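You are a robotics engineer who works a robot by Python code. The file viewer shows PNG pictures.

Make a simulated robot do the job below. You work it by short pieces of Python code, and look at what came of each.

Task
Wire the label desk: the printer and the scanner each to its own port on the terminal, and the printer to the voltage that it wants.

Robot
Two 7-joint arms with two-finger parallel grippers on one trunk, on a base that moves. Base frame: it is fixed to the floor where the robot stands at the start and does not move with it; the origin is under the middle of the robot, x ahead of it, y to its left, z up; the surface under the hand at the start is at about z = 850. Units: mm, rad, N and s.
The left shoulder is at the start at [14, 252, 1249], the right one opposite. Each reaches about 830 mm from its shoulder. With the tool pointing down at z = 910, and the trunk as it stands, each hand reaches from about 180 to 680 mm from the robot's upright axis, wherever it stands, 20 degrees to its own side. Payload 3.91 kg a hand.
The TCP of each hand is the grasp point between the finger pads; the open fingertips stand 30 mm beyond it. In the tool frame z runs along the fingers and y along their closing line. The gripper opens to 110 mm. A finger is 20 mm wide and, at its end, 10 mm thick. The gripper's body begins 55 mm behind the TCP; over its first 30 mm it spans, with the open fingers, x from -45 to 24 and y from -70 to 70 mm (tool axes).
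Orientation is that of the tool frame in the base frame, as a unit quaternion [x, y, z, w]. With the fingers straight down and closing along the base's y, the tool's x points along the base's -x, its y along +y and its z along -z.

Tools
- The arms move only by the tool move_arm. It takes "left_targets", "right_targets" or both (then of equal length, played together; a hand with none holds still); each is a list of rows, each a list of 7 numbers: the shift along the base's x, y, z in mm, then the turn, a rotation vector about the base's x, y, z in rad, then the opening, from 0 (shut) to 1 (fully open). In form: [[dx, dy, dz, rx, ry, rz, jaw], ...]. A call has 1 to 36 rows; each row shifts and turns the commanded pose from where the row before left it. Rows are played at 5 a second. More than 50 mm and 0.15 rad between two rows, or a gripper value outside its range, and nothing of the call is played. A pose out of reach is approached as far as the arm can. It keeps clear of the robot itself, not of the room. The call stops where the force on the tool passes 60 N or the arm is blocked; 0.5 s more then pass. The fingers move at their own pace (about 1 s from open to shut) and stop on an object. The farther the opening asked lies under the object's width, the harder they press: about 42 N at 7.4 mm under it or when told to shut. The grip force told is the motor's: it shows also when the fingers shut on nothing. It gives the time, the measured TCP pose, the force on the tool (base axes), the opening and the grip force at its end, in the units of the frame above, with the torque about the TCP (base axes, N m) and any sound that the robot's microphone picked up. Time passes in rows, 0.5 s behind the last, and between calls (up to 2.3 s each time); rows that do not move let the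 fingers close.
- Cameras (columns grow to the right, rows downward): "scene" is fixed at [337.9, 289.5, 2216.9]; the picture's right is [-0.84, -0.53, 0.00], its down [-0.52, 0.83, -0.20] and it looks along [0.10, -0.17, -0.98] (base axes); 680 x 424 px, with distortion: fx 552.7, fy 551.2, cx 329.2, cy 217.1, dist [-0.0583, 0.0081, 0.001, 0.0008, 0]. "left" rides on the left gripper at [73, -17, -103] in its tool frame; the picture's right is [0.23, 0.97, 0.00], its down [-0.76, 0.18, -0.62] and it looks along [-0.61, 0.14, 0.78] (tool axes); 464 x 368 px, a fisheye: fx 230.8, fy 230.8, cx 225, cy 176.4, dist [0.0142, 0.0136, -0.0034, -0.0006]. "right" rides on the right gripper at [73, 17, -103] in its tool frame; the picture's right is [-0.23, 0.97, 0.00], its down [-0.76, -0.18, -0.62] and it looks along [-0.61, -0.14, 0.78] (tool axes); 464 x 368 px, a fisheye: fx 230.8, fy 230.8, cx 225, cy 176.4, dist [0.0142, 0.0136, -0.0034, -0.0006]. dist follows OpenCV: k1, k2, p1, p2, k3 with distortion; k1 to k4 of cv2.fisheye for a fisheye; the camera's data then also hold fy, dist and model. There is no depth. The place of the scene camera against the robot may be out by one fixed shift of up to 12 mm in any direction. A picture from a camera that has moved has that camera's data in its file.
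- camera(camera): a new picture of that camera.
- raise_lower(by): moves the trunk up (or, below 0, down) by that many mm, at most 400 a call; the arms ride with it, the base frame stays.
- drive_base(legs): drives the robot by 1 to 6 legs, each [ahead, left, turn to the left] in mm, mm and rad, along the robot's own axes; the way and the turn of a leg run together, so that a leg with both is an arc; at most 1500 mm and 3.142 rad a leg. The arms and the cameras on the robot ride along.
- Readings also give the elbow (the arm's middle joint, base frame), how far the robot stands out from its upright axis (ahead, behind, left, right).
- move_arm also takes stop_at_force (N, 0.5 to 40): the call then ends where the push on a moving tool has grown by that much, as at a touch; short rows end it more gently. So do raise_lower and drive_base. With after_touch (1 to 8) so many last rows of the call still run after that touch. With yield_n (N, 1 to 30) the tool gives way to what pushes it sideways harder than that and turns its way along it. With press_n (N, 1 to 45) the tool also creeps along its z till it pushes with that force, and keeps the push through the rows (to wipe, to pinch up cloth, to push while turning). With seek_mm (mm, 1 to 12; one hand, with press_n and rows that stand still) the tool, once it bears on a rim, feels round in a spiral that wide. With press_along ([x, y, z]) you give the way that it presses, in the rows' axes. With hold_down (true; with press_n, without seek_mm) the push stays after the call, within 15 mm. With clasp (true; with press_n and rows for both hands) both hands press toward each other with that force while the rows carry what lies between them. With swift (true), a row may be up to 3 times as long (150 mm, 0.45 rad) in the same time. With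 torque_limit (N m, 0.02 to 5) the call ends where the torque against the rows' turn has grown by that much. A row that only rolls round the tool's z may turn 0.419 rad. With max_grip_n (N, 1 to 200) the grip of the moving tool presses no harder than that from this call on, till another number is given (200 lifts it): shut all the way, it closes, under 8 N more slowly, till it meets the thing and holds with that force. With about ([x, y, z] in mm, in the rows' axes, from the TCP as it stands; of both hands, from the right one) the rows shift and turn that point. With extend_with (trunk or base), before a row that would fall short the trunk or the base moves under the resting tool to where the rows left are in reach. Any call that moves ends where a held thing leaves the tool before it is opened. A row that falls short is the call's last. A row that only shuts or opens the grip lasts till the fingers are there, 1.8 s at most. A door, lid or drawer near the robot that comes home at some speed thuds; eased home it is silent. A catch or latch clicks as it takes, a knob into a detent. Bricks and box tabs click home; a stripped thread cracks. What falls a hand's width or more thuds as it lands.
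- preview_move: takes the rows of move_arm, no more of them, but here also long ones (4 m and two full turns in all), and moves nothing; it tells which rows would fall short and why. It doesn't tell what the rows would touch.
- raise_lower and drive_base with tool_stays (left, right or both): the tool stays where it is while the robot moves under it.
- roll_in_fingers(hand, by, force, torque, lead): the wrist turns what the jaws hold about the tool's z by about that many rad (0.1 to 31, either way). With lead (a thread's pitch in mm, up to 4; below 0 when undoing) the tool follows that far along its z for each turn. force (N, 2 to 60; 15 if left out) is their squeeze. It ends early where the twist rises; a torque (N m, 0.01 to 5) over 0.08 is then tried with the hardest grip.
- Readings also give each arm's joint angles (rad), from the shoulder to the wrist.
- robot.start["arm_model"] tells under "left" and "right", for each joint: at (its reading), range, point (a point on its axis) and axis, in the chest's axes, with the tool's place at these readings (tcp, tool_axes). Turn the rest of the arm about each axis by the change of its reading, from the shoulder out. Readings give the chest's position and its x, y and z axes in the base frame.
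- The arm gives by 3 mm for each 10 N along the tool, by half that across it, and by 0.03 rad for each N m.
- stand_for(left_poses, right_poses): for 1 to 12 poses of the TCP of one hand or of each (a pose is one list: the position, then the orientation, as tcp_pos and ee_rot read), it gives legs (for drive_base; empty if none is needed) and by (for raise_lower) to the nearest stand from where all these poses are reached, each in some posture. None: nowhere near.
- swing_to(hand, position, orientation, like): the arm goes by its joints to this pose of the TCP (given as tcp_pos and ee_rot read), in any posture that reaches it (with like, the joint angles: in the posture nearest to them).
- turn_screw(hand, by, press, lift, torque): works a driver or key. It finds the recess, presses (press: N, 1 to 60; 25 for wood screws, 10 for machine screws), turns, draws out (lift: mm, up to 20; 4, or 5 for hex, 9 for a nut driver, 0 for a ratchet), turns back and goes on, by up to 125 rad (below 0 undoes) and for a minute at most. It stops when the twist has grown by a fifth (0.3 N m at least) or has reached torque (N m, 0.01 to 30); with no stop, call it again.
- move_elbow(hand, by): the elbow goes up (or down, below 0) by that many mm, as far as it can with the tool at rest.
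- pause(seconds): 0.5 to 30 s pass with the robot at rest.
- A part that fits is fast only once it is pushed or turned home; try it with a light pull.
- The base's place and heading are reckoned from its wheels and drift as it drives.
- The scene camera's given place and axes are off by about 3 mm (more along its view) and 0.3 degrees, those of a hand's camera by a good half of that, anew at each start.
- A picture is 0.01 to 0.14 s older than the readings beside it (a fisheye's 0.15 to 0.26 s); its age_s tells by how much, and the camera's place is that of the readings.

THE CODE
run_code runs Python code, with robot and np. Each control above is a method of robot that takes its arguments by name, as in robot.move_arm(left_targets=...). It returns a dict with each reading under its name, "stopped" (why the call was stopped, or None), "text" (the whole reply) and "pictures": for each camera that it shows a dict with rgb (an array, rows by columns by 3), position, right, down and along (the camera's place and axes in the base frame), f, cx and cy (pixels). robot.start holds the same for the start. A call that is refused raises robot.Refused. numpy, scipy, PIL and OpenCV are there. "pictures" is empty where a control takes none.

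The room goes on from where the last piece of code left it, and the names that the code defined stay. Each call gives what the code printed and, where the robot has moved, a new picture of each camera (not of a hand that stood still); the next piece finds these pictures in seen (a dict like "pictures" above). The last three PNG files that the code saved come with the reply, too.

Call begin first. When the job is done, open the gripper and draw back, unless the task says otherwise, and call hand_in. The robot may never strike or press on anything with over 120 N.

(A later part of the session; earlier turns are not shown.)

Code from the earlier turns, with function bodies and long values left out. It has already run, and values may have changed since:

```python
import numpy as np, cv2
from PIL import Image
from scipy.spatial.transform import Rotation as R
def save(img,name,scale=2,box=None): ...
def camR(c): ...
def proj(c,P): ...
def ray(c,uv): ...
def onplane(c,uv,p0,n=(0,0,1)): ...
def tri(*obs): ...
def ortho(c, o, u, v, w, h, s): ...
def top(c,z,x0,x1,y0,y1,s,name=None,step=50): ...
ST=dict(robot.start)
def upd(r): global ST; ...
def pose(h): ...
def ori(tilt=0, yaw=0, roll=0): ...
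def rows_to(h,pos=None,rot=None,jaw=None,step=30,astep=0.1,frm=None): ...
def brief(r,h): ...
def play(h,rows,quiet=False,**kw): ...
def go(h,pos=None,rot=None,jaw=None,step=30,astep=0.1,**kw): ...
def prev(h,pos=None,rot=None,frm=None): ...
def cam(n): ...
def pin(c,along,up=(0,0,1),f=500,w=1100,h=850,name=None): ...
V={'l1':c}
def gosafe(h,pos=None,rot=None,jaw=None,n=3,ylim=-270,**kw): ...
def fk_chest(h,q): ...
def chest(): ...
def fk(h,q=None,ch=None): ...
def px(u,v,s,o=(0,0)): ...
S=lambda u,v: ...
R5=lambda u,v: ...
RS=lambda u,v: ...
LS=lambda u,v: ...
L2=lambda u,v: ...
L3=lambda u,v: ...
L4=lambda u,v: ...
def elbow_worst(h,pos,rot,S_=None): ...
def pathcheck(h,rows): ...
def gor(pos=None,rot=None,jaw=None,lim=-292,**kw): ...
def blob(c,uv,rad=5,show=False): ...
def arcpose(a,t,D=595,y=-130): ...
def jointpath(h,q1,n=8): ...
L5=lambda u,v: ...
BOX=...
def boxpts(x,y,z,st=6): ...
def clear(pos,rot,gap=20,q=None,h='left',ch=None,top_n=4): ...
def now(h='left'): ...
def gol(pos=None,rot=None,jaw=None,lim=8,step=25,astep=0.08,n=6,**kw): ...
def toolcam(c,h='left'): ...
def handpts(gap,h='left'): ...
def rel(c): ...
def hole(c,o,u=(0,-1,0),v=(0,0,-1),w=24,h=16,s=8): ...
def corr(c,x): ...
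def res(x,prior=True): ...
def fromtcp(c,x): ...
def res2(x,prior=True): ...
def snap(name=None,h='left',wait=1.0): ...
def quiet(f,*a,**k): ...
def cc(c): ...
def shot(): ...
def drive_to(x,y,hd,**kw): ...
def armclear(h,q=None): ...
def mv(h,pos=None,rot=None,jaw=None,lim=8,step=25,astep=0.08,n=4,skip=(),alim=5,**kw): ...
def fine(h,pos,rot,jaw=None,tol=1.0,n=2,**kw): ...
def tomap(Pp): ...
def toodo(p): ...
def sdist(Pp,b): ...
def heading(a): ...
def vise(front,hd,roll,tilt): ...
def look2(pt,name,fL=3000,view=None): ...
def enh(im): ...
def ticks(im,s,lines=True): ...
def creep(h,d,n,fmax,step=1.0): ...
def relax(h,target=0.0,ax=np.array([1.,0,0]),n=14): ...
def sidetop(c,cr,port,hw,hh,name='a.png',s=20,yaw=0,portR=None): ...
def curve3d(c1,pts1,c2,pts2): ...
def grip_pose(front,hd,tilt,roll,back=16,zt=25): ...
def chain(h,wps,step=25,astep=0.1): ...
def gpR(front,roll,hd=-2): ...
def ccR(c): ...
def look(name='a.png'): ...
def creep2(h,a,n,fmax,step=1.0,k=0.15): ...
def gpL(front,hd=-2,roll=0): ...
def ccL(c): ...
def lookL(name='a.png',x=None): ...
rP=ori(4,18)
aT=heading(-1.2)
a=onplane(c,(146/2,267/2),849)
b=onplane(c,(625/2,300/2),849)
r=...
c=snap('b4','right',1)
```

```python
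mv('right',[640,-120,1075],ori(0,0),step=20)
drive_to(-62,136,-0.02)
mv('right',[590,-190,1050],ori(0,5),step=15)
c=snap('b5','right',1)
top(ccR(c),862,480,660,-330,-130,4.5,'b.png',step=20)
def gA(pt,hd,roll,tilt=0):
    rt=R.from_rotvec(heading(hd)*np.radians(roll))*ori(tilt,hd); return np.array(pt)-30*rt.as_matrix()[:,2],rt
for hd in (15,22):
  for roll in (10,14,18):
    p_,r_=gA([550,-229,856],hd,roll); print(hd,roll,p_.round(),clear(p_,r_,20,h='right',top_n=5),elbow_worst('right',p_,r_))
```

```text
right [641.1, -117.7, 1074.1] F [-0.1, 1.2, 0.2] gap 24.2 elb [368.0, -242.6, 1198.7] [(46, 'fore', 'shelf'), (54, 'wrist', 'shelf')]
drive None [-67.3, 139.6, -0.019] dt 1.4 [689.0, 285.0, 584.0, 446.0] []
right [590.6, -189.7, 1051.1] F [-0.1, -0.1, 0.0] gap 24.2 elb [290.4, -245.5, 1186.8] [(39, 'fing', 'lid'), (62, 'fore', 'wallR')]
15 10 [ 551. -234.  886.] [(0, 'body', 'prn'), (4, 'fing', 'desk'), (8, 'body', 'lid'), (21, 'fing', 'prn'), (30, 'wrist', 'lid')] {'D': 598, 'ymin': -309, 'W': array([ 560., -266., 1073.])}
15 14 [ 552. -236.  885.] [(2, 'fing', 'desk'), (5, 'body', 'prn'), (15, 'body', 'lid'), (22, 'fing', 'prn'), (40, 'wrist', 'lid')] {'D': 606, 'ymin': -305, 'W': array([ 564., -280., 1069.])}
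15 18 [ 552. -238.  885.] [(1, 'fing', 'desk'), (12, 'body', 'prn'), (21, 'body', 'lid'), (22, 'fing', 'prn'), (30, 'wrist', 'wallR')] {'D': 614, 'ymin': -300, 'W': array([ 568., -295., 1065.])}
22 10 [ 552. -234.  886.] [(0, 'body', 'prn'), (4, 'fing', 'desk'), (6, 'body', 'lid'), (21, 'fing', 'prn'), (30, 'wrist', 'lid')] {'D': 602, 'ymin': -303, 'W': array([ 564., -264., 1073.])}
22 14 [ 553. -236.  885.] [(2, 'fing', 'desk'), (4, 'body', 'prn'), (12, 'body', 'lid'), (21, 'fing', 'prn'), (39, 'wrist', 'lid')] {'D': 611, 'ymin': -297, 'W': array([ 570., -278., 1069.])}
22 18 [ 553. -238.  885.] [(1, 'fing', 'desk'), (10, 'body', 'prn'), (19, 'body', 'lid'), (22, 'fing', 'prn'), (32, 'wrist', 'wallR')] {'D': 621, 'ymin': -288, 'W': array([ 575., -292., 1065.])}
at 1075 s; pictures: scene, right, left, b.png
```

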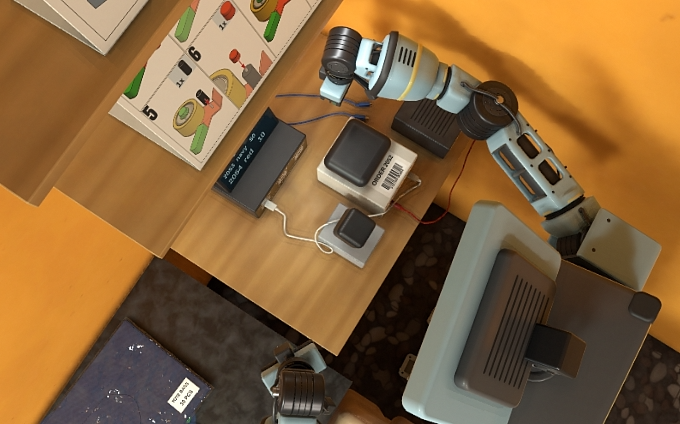

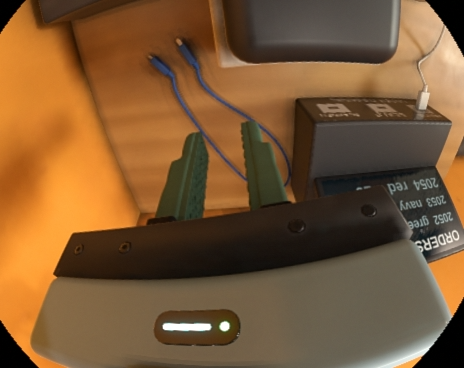

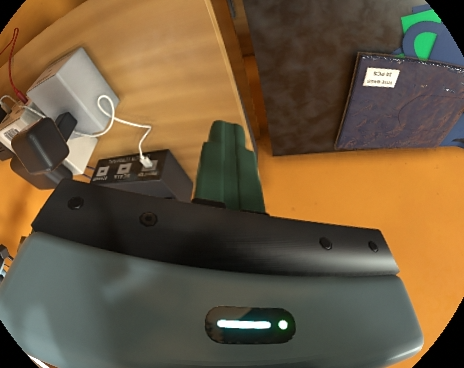

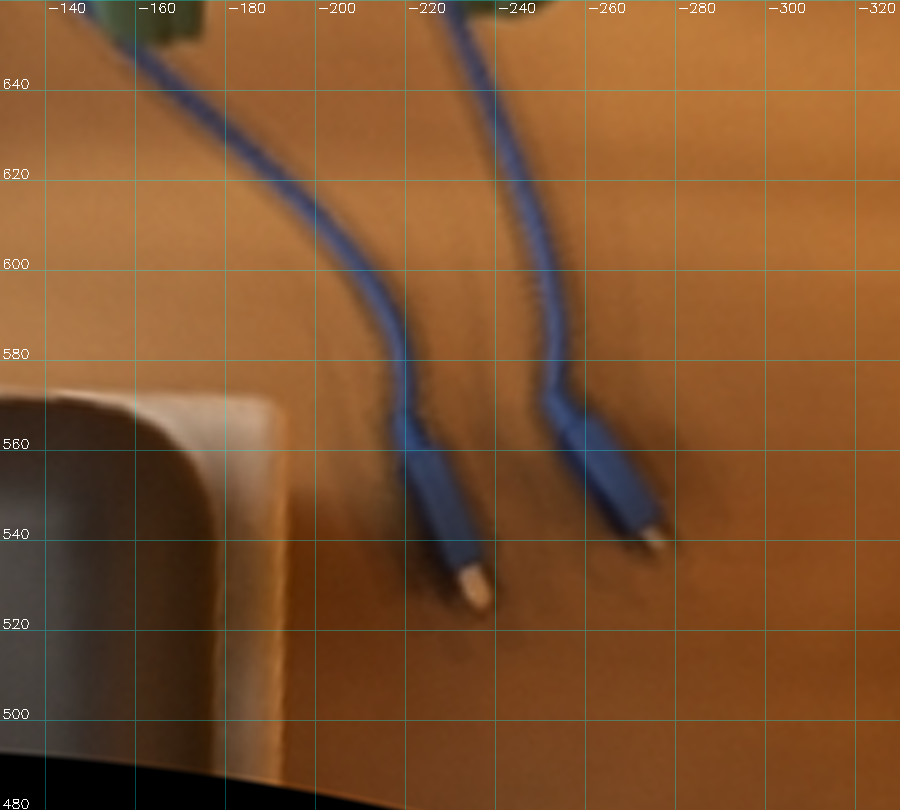

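```python
pg,rg=gA([548,-228,857.5],22,18)
mv('right',[578,-215,1000],gA([0,0,0],15,10)[1],jaw=0.19,step=12)
mv('right',pg+[4,0,60],rg,step=10,lim=5)
mv('right',pg+[0,0,22],rg,step=8,lim=5,stop_at_force=4)
c=snap('b6','right',1); save(c['rgb'],'a.png',5,(150,50,300,220))
top(ccR(c),862,500,620,-290,-170,7,'b.png',step=10); print(pose('right')[0]+30*rg.as_matrix()[:,2])
```

```text
right [579.3, -215.1, 998.1] F [0.3, 0.7, 0.0] gap 20.8 elb [284.5, -275.7, 1152.0] [(20, 'fing', 'lid'), (24, 'fing', 'prn')]
right [554.3, -237.5, 946.1] F [-0.3, -0.1, -0.4] gap 20.8 elb [266.6, -293.7, 1123.3] [(16, 'fore', 'wallR'), (21, 'fing', 'prn')]
right [552.8, -234.9, 908.2] F [-0.5, 0.4, -0.4] gap 20.8 elb [266.7, -290.1, 1108.0] [(16, 'body', 'lid'), (19, 'fing', 'prn')]
[ 549.12720589 -226.40453296  879.56830451]
at 1083 s; pictures: scene, right, a.png, b.png
```

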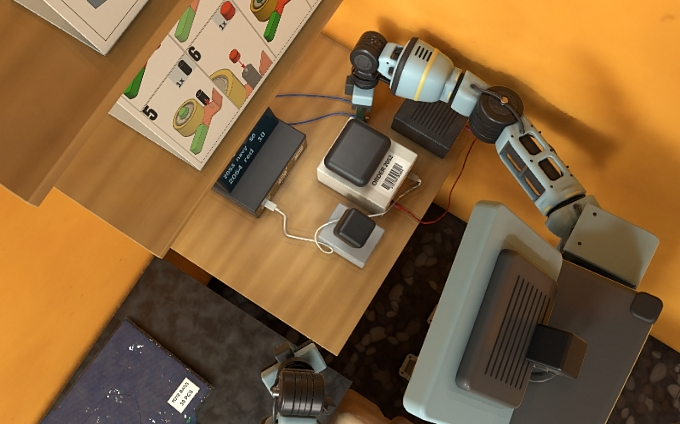

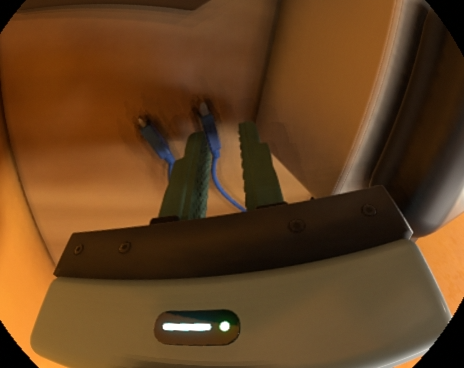

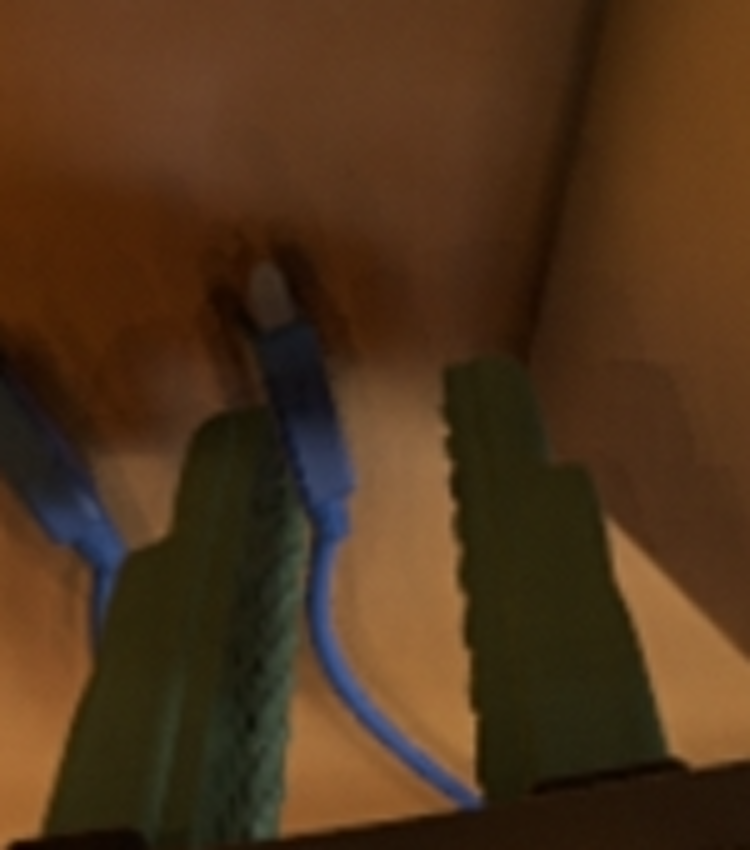

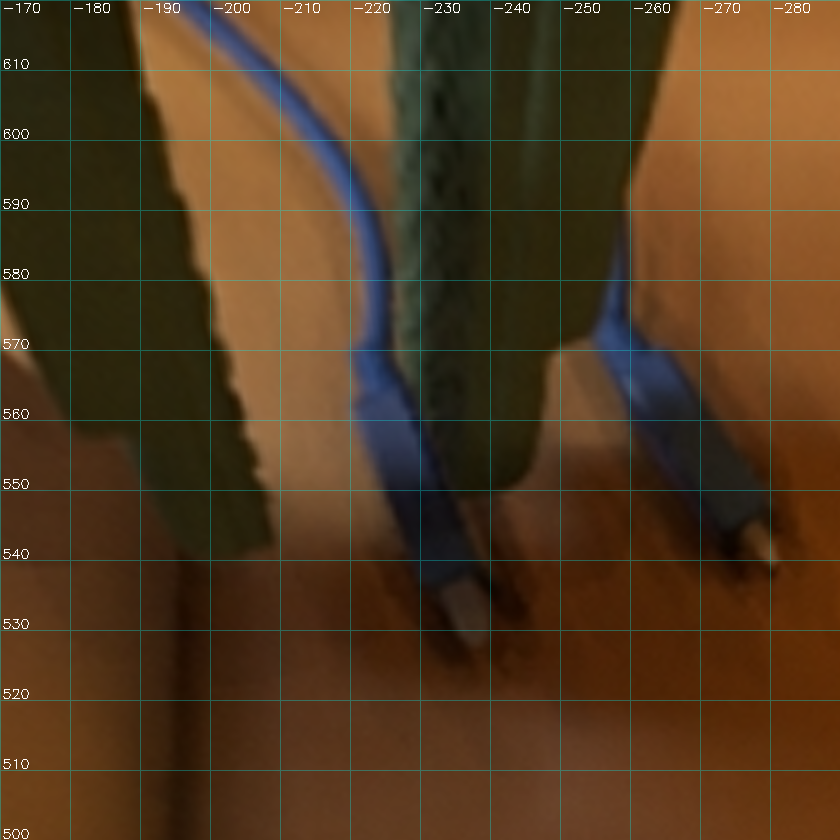

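```python
pg,rg=gA([548.5,-229.5,857.3],22,18)
mv('right',pg+[0,-1.5,11],rg,step=4,lim=-5,stop_at_force=4)
mv('right',pg,rg,step=3,lim=-5,stop_at_force=4)
r=play('right',[[0,0,0,0,0,0,0.0]]*6,quiet=True,max_grip_n=10); print(r['right_finger_gap'],r['right_mean force'])
r=play('right',[[0,0,0,0,0,0,0.0]]*4,quiet=True,max_grip_n=35); print(r['right_finger_gap'],r['right_gripper_force'],r['right_mean force'])
mv('right',pg+[2,0,30],rg,step=6,lim=-5)
c=snap('b7','right',1); save(c['rgb'],'a.png',5,(150,50,300,220))
```

```text
right [551.6, -240.2, 897.3] F [-0.1, 0.1, -0.8] gap 20.8 elb [268.0, -291.6, 1100.8] [(13, 'fing', 'desk'), (20, 'fore', 'wallR')]
right [552.3, -240.7, 885.9] F [0.2, 0.5, -0.7] gap 20.8 elb [268.8, -284.8, 1095.5] [(2, 'fing', 'desk'), (13, 'body', 'prn')]
8.1 [0.0, 0.02, 0.26]
8.0 33.4 [0.08, 0.28, -0.13]
right [554.3, -236.8, 915.7] F [-0.7, -0.4, 0.1] gap 8.0 elb [265.1, -292.2, 1110.3] [(14, 'fore', 'wallR'), (18, 'body', 'lid')]
at 1092 s; pictures: scene, right, a.png
```

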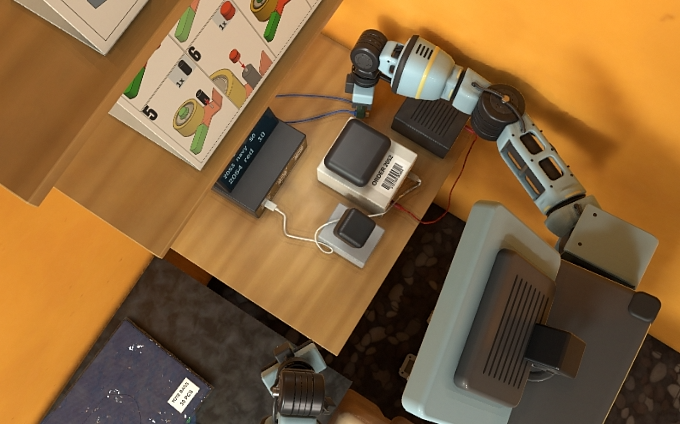

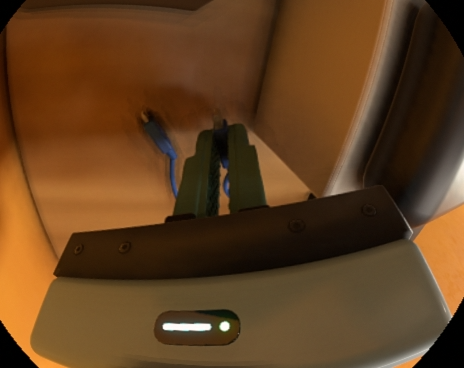

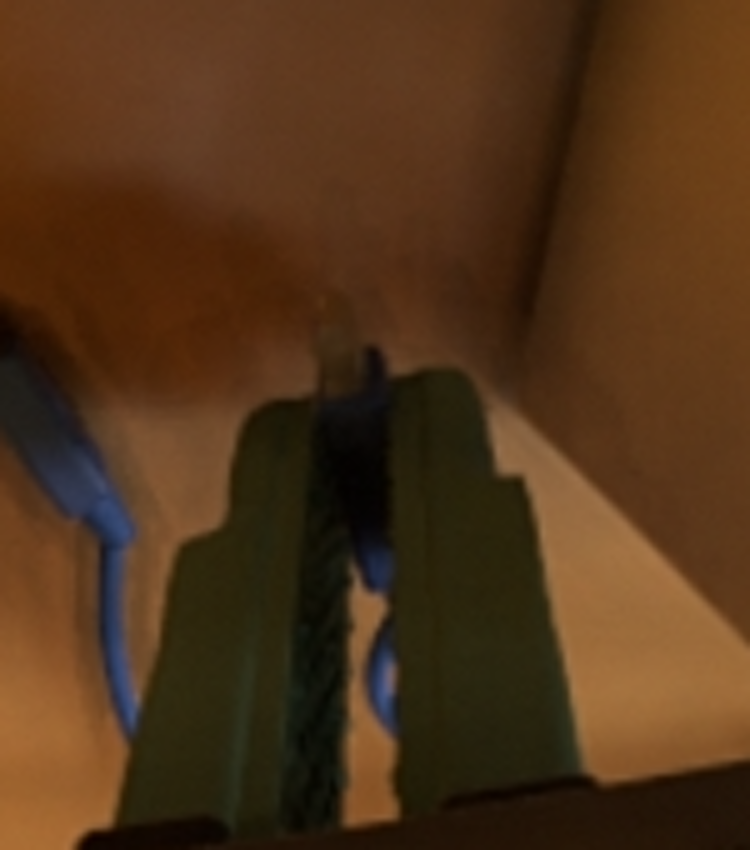

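```python
mv('right',[578,-218,1000],gA([0,0,0],15,10)[1],step=12,lim=3)
mv('right',[590,-185,1060],ori(0,5),step=12)
print(chain('right',[([570,-170,1120],ori(15,-40)),([535,-190,1250],ori(35,-60)),([512,-200,1380],ori(45,-60))]))
mv('right',[570,-170,1120],ori(15,-40),step=12,astep=0.07)
mv('right',[535,-190,1250],ori(35,-60),step=12,astep=0.07)
c=cam('scene'); save(c['rgb'],'a.png',3,(200,0,480,280))
```

```text
right [577.3, -219.4, 997.2] F [-0.5, -0.3, -0.9] gap 8.0 elb [278.3, -276.8, 1154.8] [(27, 'fing', 'prn'), (29, 'fing', 'lid')]
right [590.2, -182.2, 1060.7] F [0.1, 0.9, -0.7] gap 8.0 elb [295.8, -247.2, 1195.5] [(47, 'fing', 'lid'), (60, 'fore', 'shelf')]
([9, 15, 21], 'every row is in reach', -281)
right [569.2, -171.3, 1119.5] F [-0.4, -0.3, -0.1] gap 8.0 elb [271.5, -279.0, 1216.7] [(28, 'fore', 'wallR'), (29, 'fore', 'shelf')]
right [535.2, -191.1, 1249.3] F [-1.0, 1.0, 0.0] gap 8.0 elb [242.6, -265.8, 1306.4] [(21, 'body', 'shelf'), (39, 'wrist', 'shelf')]
at 1104 s; pictures: scene, right, a.png
```

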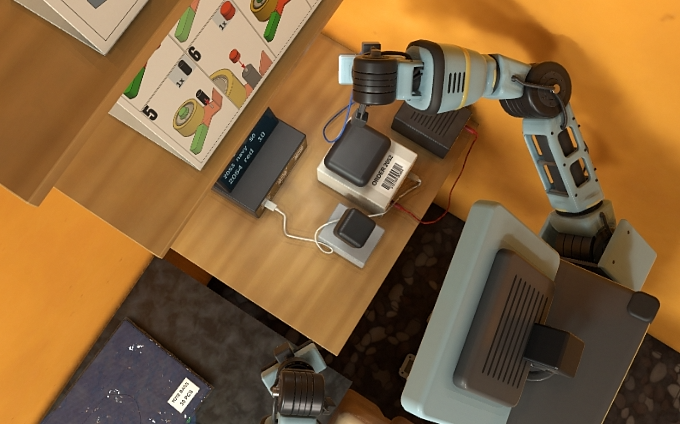

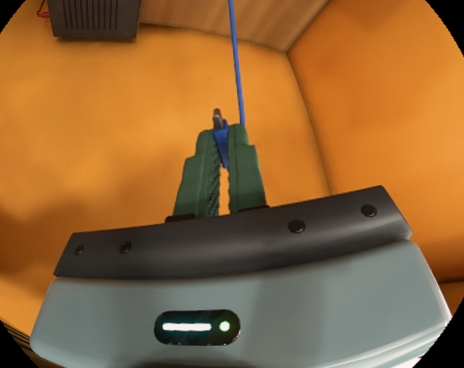

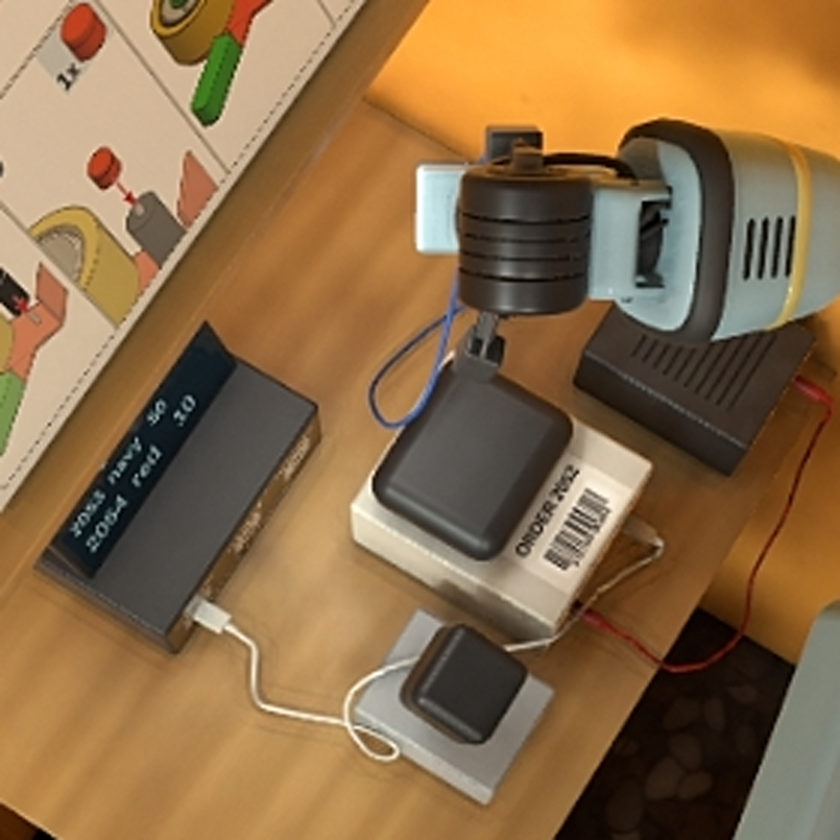

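```python
mv('right',[508,-205,1380],ori(45,-60),step=12,astep=0.07)
print(ST['trunk travel left (down, up)'])
r=upd(robot.raise_lower(by=90)); print(r['stopped'],r['right_tcp_pos'],r['right_elbow'],r['left_tcp_pos'],r['chest position'],now('right'))
mv('left',[440,300,1130],ori(55,-80),step=25)
c=snap('l1','left',1); save(c['rgb'],'a.png',2)
print(chain('right',[([505,-205,1560],ori(62,-55)),([500,-205,1650],ori(72,-45)),([500,-50,1650],ori(72,10)),([440,230,1610],ori(75,60))],step=40,astep=0.14))
```

```text
right [507.1, -204.4, 1380.9] F [0.4, 1.1, -0.1] gap 8.0 elb [216.5, -238.1, 1367.3] [(38, 'body', 'shelf'), (59, 'fing', 'shelf')]
[-417.0, 97.0]
None [510.4, -205.1, 1467.4] [214.0, -195.1, 1423.6] [393.9, 357.1, 1178.0] [-76.2, 137.5, 1256.3] [(35, 'body', 'shelf'), (54, 'fing', 'shelf'), (74, 'wrist', 'shelf'), (82, 'fore', 'shelf')]
left [439.6, 299.8, 1134.0] F [-0.5, -0.4, 0.4] gap 0.1 elb [167.7, 598.8, 1115.8] [(116, 'fore', 'chair'), (121, 'upper', 'chair')]
([3, 6, 13, 21], 'every row is in reach', -217)
at 1115 s; pictures: scene, right, left, a.png
```

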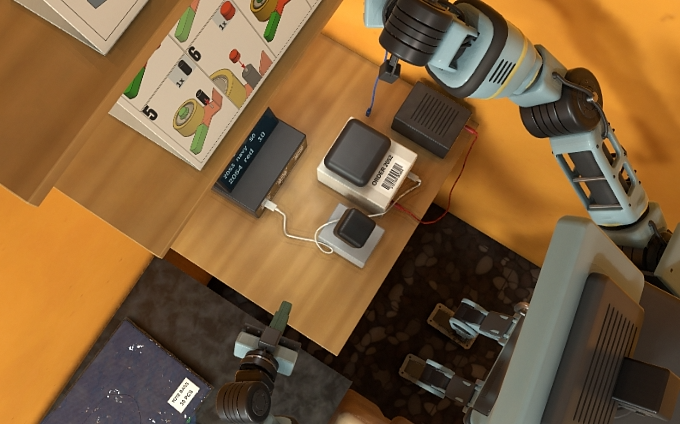

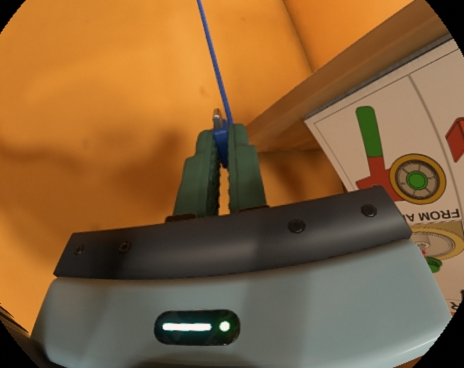

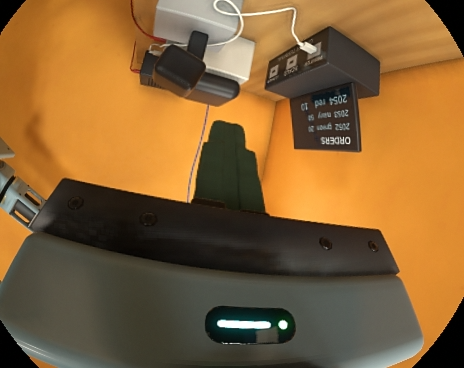

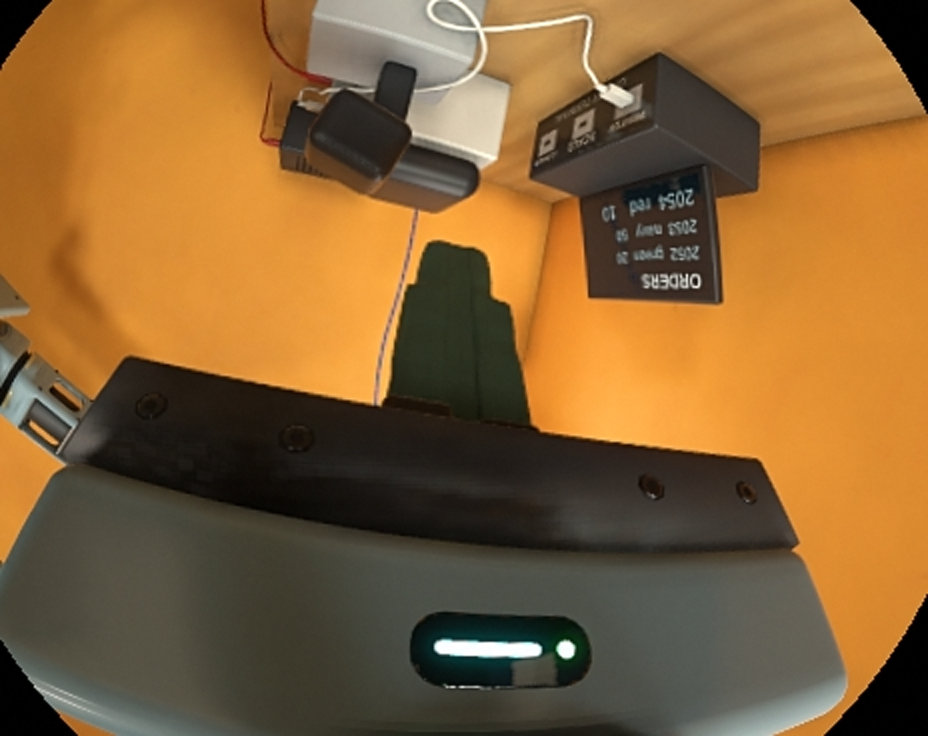

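```python
mv('right',[505,-205,1560],ori(62,-55),step=10,astep=0.05)
mv('right',[500,-200,1640],ori(72,-45),step=10,astep=0.05)
c=snap('l1','left',2); save(c['rgb'],'a.png',4,(110,20,330,200))
cs=cam('scene'); save(cs['rgb'],'b.png',4,(280,20,480,200))
```

```text
right [507.0, -204.2, 1561.0] F [-0.1, 0.2, -1.3] gap 8.0 elb [195.1, -173.6, 1457.9] [(54, 'body', 'shelf'), (54, 'fing', 'shelf')]
right [499.7, -200.9, 1640.5] F [-0.1, -0.3, -0.7] gap 8.0 elb [177.7, -166.9, 1484.4] [(59, 'fing', 'shelf'), (79, 'body', 'shelf')]
at 1122 s; pictures: scene, right, a.png, b.png
```

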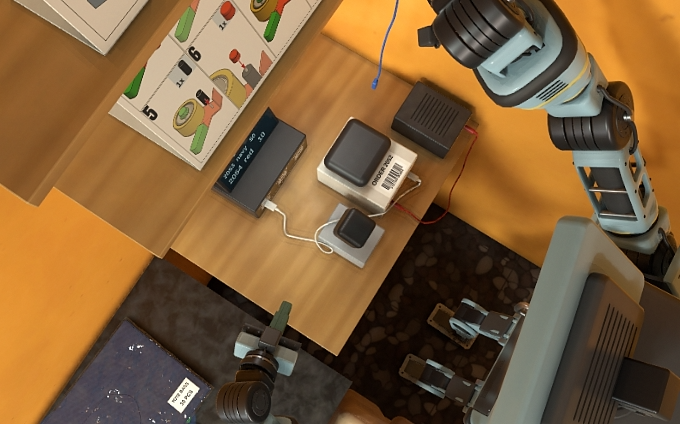

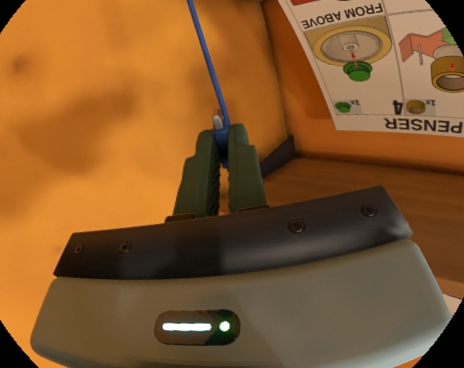

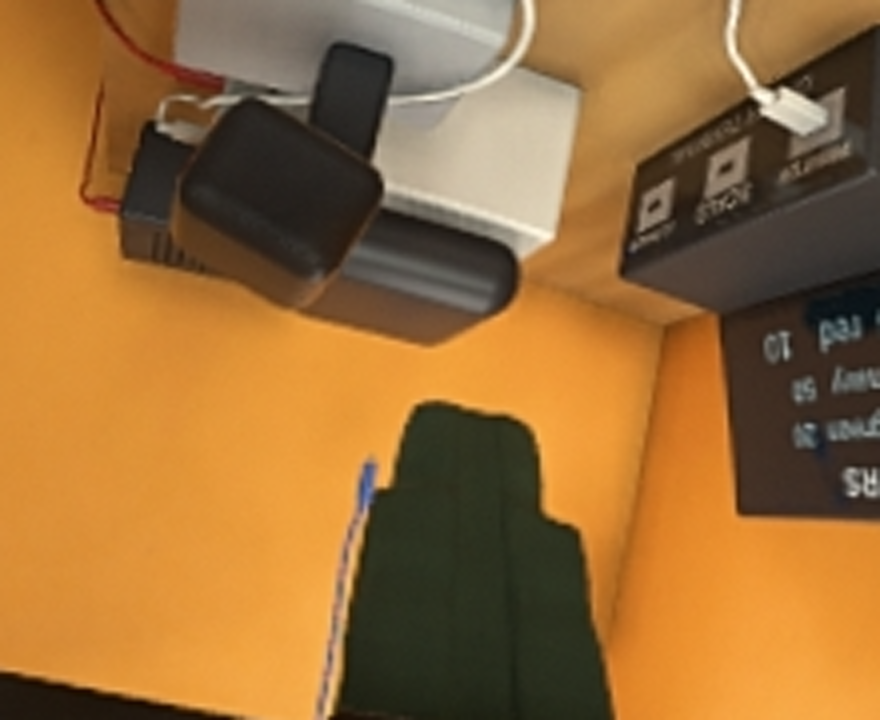

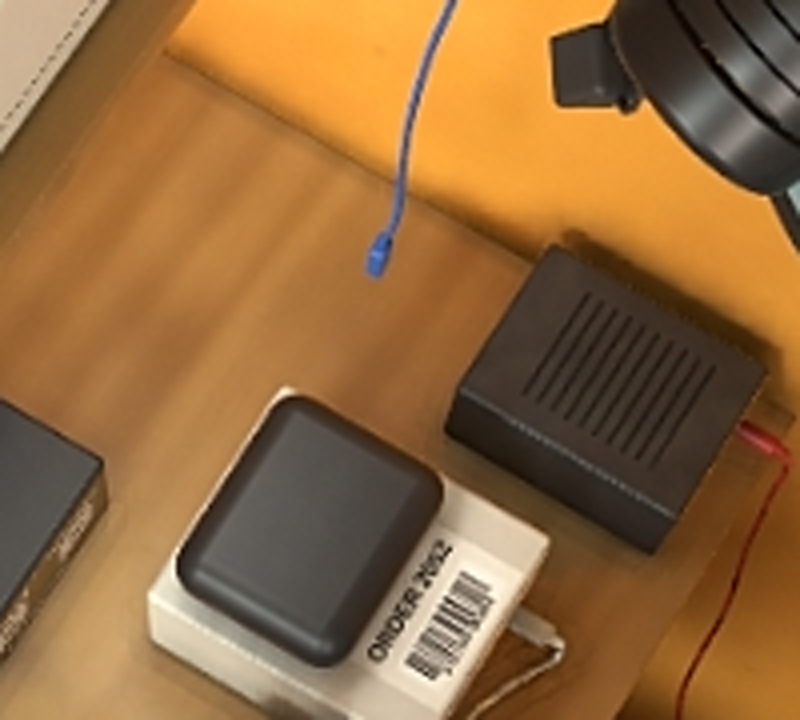

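```python
print(onplane(cc(V['l1']),(202.5,134),[0,-222,0],(0,1,0)))
mv('left',[400,450,1130],ori(60,-70),step=25)
mv('right',[500,-50,1640],ori(72,10),step=10,astep=0.05)
mv('right',[485,130,1625],ori(75,50),step=10,astep=0.05)
mv('right',[430,235,1600],ori(75,60),step=10,astep=0.05)
c=snap('c1','left',3); save(c['rgb'],'a.png',2)
```

```text
[ 525.23688929 -222.         1067.05829349]
left [400.7, 449.6, 1129.5] F [0.4, 0.1, 0.0] gap 0.1 elb [59.4, 679.0, 1134.0] [(112, 'fore', 'chair'), (117, 'upper', 'chair')]
right [499.4, -49.2, 1636.9] F [0.2, -0.4, -0.7] gap 8.0 elb [185.1, -216.0, 1453.8] [(62, 'fing', 'shelf'), (92, 'fore', 'wallR')]
right [485.2, 131.5, 1626.2] F [-0.2, -0.7, -0.2] gap 8.0 elb [216.9, -130.9, 1434.1] [(84, 'fing', 'shelf'), (95, 'body', 'shelf')]
right [428.2, 234.5, 1602.5] F [-0.2, 0.2, -0.3] gap 8.0 elb [227.4, -100.6, 1421.1] [(143, 'body', 'shelf'), (147, 'fing', 'shelf')]
at 1145 s; pictures: scene, right, left, a.png
```

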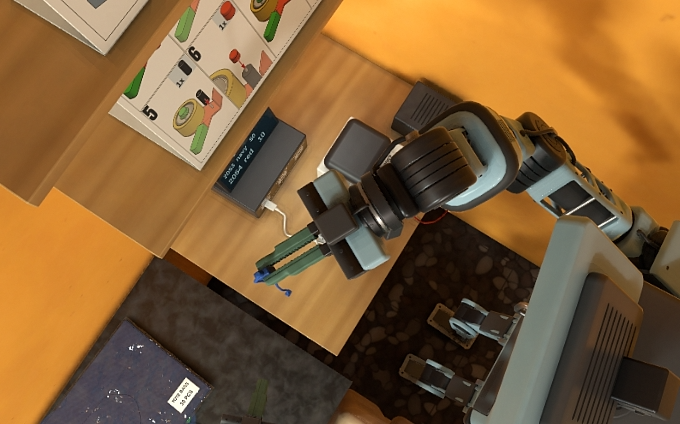

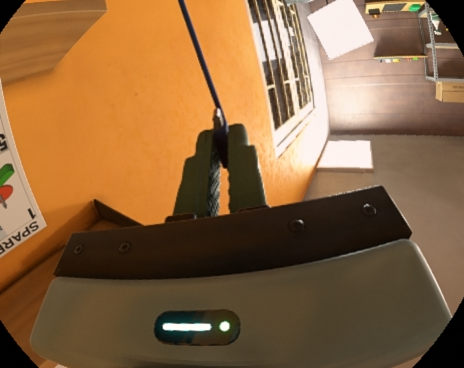

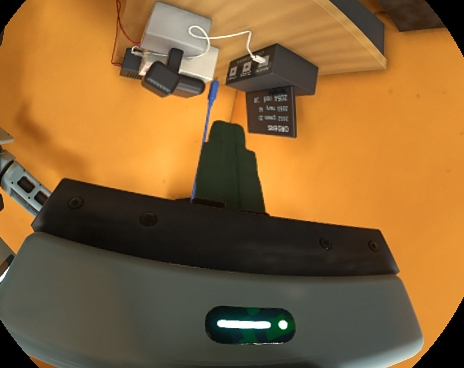

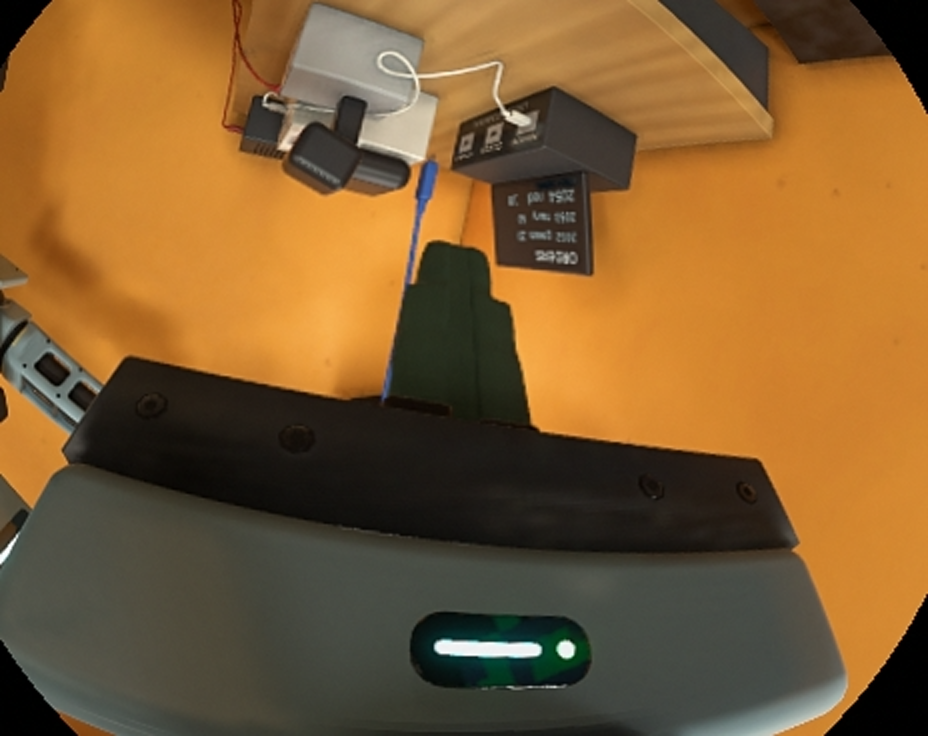

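```python
mv('left',[405,420,1110],ori(75,-68,-90),step=25,astep=0.1)
mv('left',[415,345,1075],ori(75,-68,-179.9),jaw=0.4,step=20,astep=0.1)
print(ST['left_joint angles'])
c=snap('c2','left',2); save(c['rgb'],'a.png',2)
save(V['c1']['rgb'],'b.png',12,(190,68,240,125))
```

```text
left [405.4, 420.7, 1109.9] F [0.3, 0.8, 0.0] gap 0.1 elb [44.6, 687.0, 1135.6] [(114, 'fore', 'chair'), (119, 'upper', 'chair')]
left [416.6, 345.9, 1076.4] F [0.3, 0.0, -0.1] gap 43.7 elb [82.5, 674.4, 1141.9] [(123, 'fore', 'chair'), (129, 'upper', 'chair')]
[0.92, 1.107, -0.934, 1.819, 2.354, -0.607, 1.93]
at 1158 s; pictures: scene, left, a.png, b.png
```

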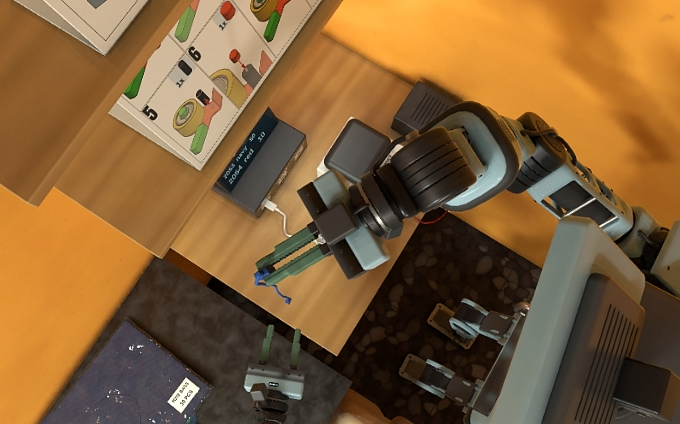

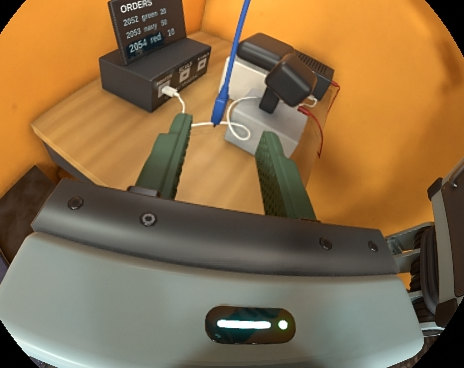

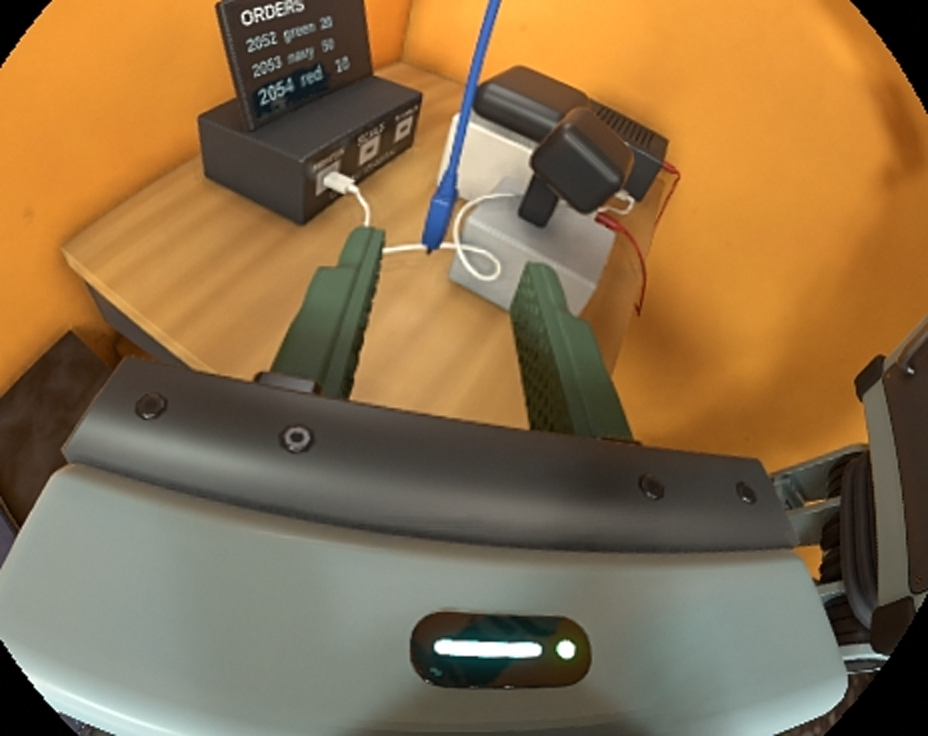

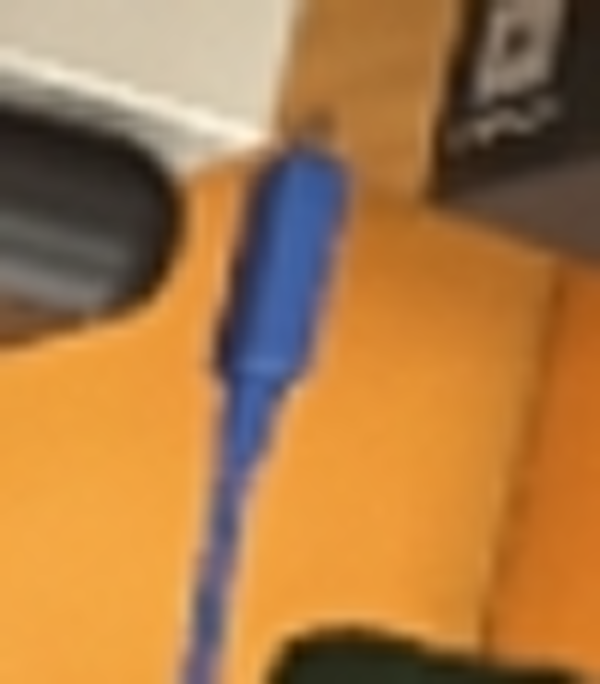

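```python
upd(robot.pause(seconds=8))
ims=[]
for i in range(5):
    c=snap('c3','left',0.5); ims.append(cv2.resize(c['rgb'][75:140,200:245],None,fx=6,fy=6,interpolation=cv2.INTER_CUBIC))
Image.fromarray(np.hstack(ims)).save('a.png')
```

```text
at 1169 s; pictures: scene, a.png
```

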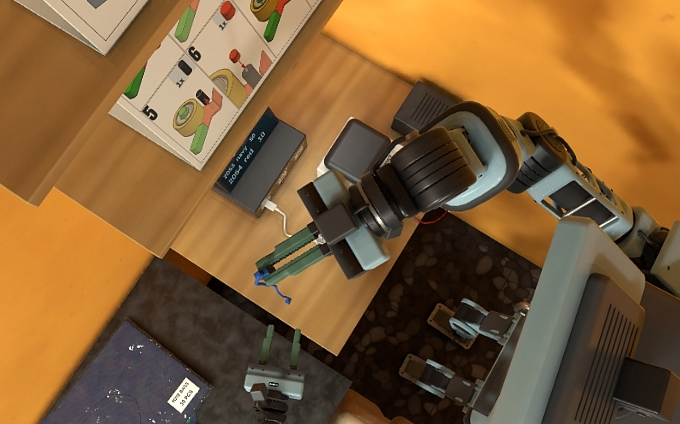

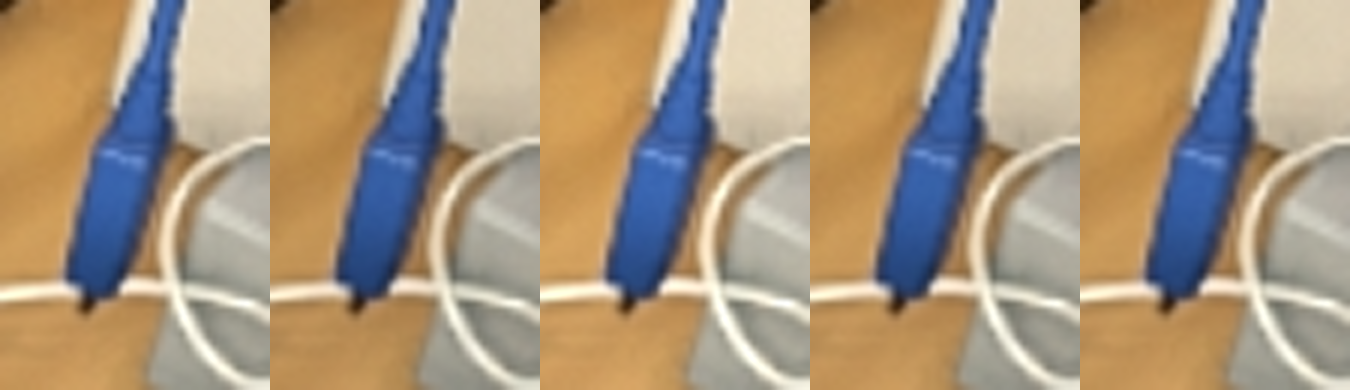

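```python
c3=cc(V['c3']); cs=cam('scene')
print('tip',onplane(c3,(214.3,125.8),[447,268,0],heading(-68)),'back',onplane(c3,(222.5,98),[447,268,0],heading(-68)))
rL=ori(75,-25,180)
print(chain('left',[(np.array([447,268,1055])-75*rL.as_matrix()[:,2],rL)]))
mv('left',np.array([447,268,1055])-75*rL.as_matrix()[:,2],rL,step=15,astep=0.08)
c=snap('c4','left',1.5); save(c['rgb'],'a.png',6,(170,50,290,190)); save(cs['rgb'],'b.png',14,(265,275,310,320)); print(ST['left_joint angles'])
```

```text
tip [ 451.1898198   269.69279708 1028.78843769] back [ 450.51267358  269.41921225 1061.80574775]
([8], 'every row is in reach', None)
left [381.7, 298.2, 1073.4] F [0.0, 0.0, 0.1] gap 43.7 elb [154.3, 649.0, 1248.0] [(149, 'fore', 'chair'), (155, 'fing', 'head')]
[1.787, 0.993, -2.161, 2.361, 2.808, 0.969, 1.885]
at 1174 s; pictures: scene, left, a.png, b.png
```

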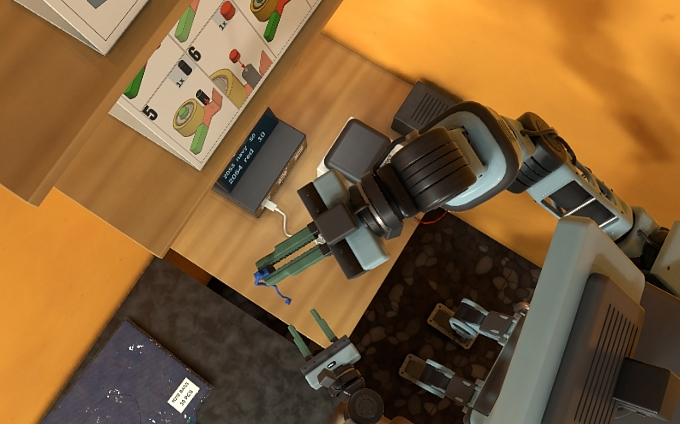

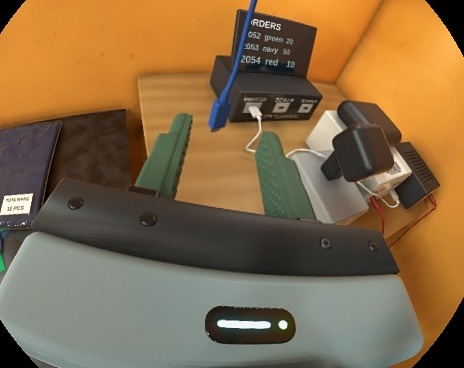

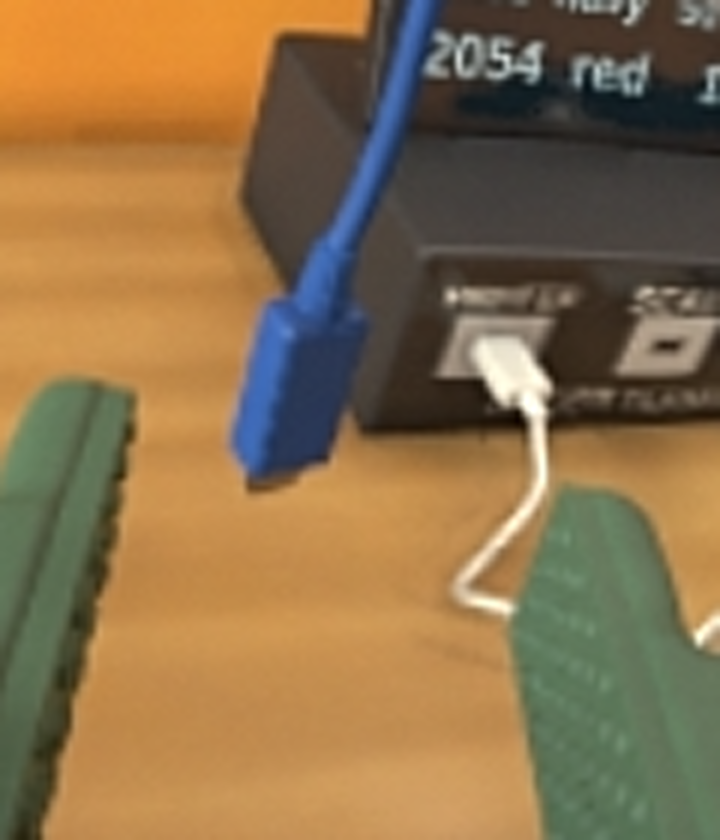

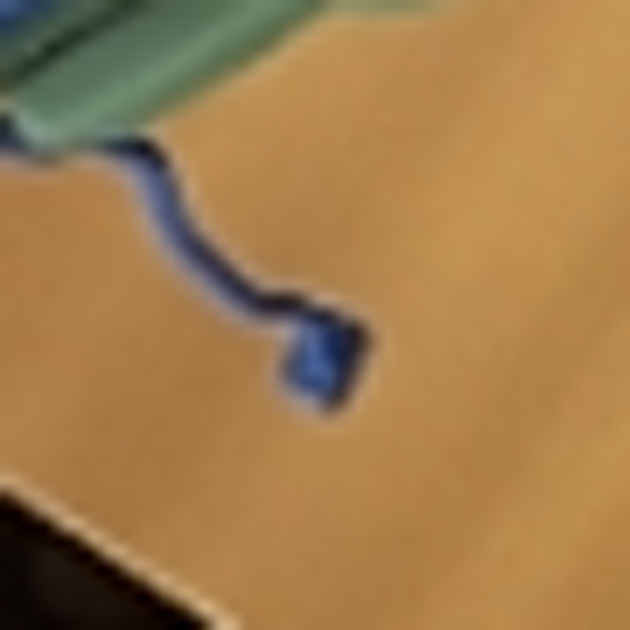

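```python
c4=cc(V['c4'])
print(tri((c3,(214.3,125.8)),(c4,(170+272/6,50+484/6))),tri((c3,(222.5,97.5)),(c4,(170+315/6,50+308/6))))
pR,rR=pose('right'); hp=np.array([451,268,0.])
def twist(deg,shift=(0,0,0)):
    Rz=R.from_euler('z',deg,degrees=True); return hp+Rz.apply(pR-hp)+shift,Rz*rR
for d in (-15,-30,-40): print(d,chain('right',[twist(d)]))
rL=ori(75,-15,180); print(chain('left',[(np.array([451,268,1055])-75*rL.as_matrix()[:,2],rL),(np.array([451,268,1055])-22*rL.as_matrix()[:,2],rL)]))
```

```text
(array([ 451.8,  267.6, 1026.8]), [0.0, 0.0]) (array([ 450.6,  269.2, 1061.8]), [0.3, 0.3])
-15 ([3], 'every row is in reach', -133)
-30 ([6], 'every row is in reach', -132)
-40 ([7], 'every row is in reach', -132)
([2, 5], 'left hand would fall short: row 2 (row 2: joint 5 at its end (1 is at the shoulder); short by 5.0 mm and 0.07 rad; another posture of the arm reaches the last pose; with extend_with the robot looks for a place from which the rows are in reach)', None)
at 1174 s; pictures: scene
```

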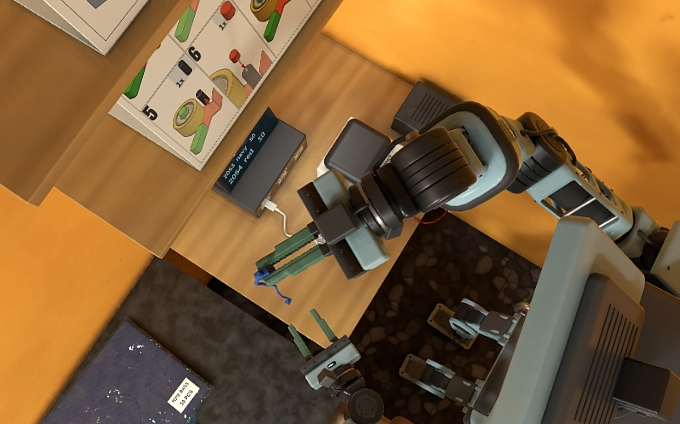

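```python
p_,r_=twist(-35); mv('right',p_,r_,step=6,astep=0.05)
c=snap('c5','left',6); save(c['rgb'],'a.png',8,(180,70,270,160)); cs=cam('scene'); save(cs['rgb'],'b.png',14,(265,275,310,320))
```

```text
right [413.4, 253.3, 1599.7] F [-0.1, -0.1, -0.6] gap 8.0 elb [189.9, -69.1, 1467.7] [(155, 'fing', 'shelf'), (190, 'upper', 'wallR')]
at 1185 s; pictures: scene, right, a.png, b.png
```

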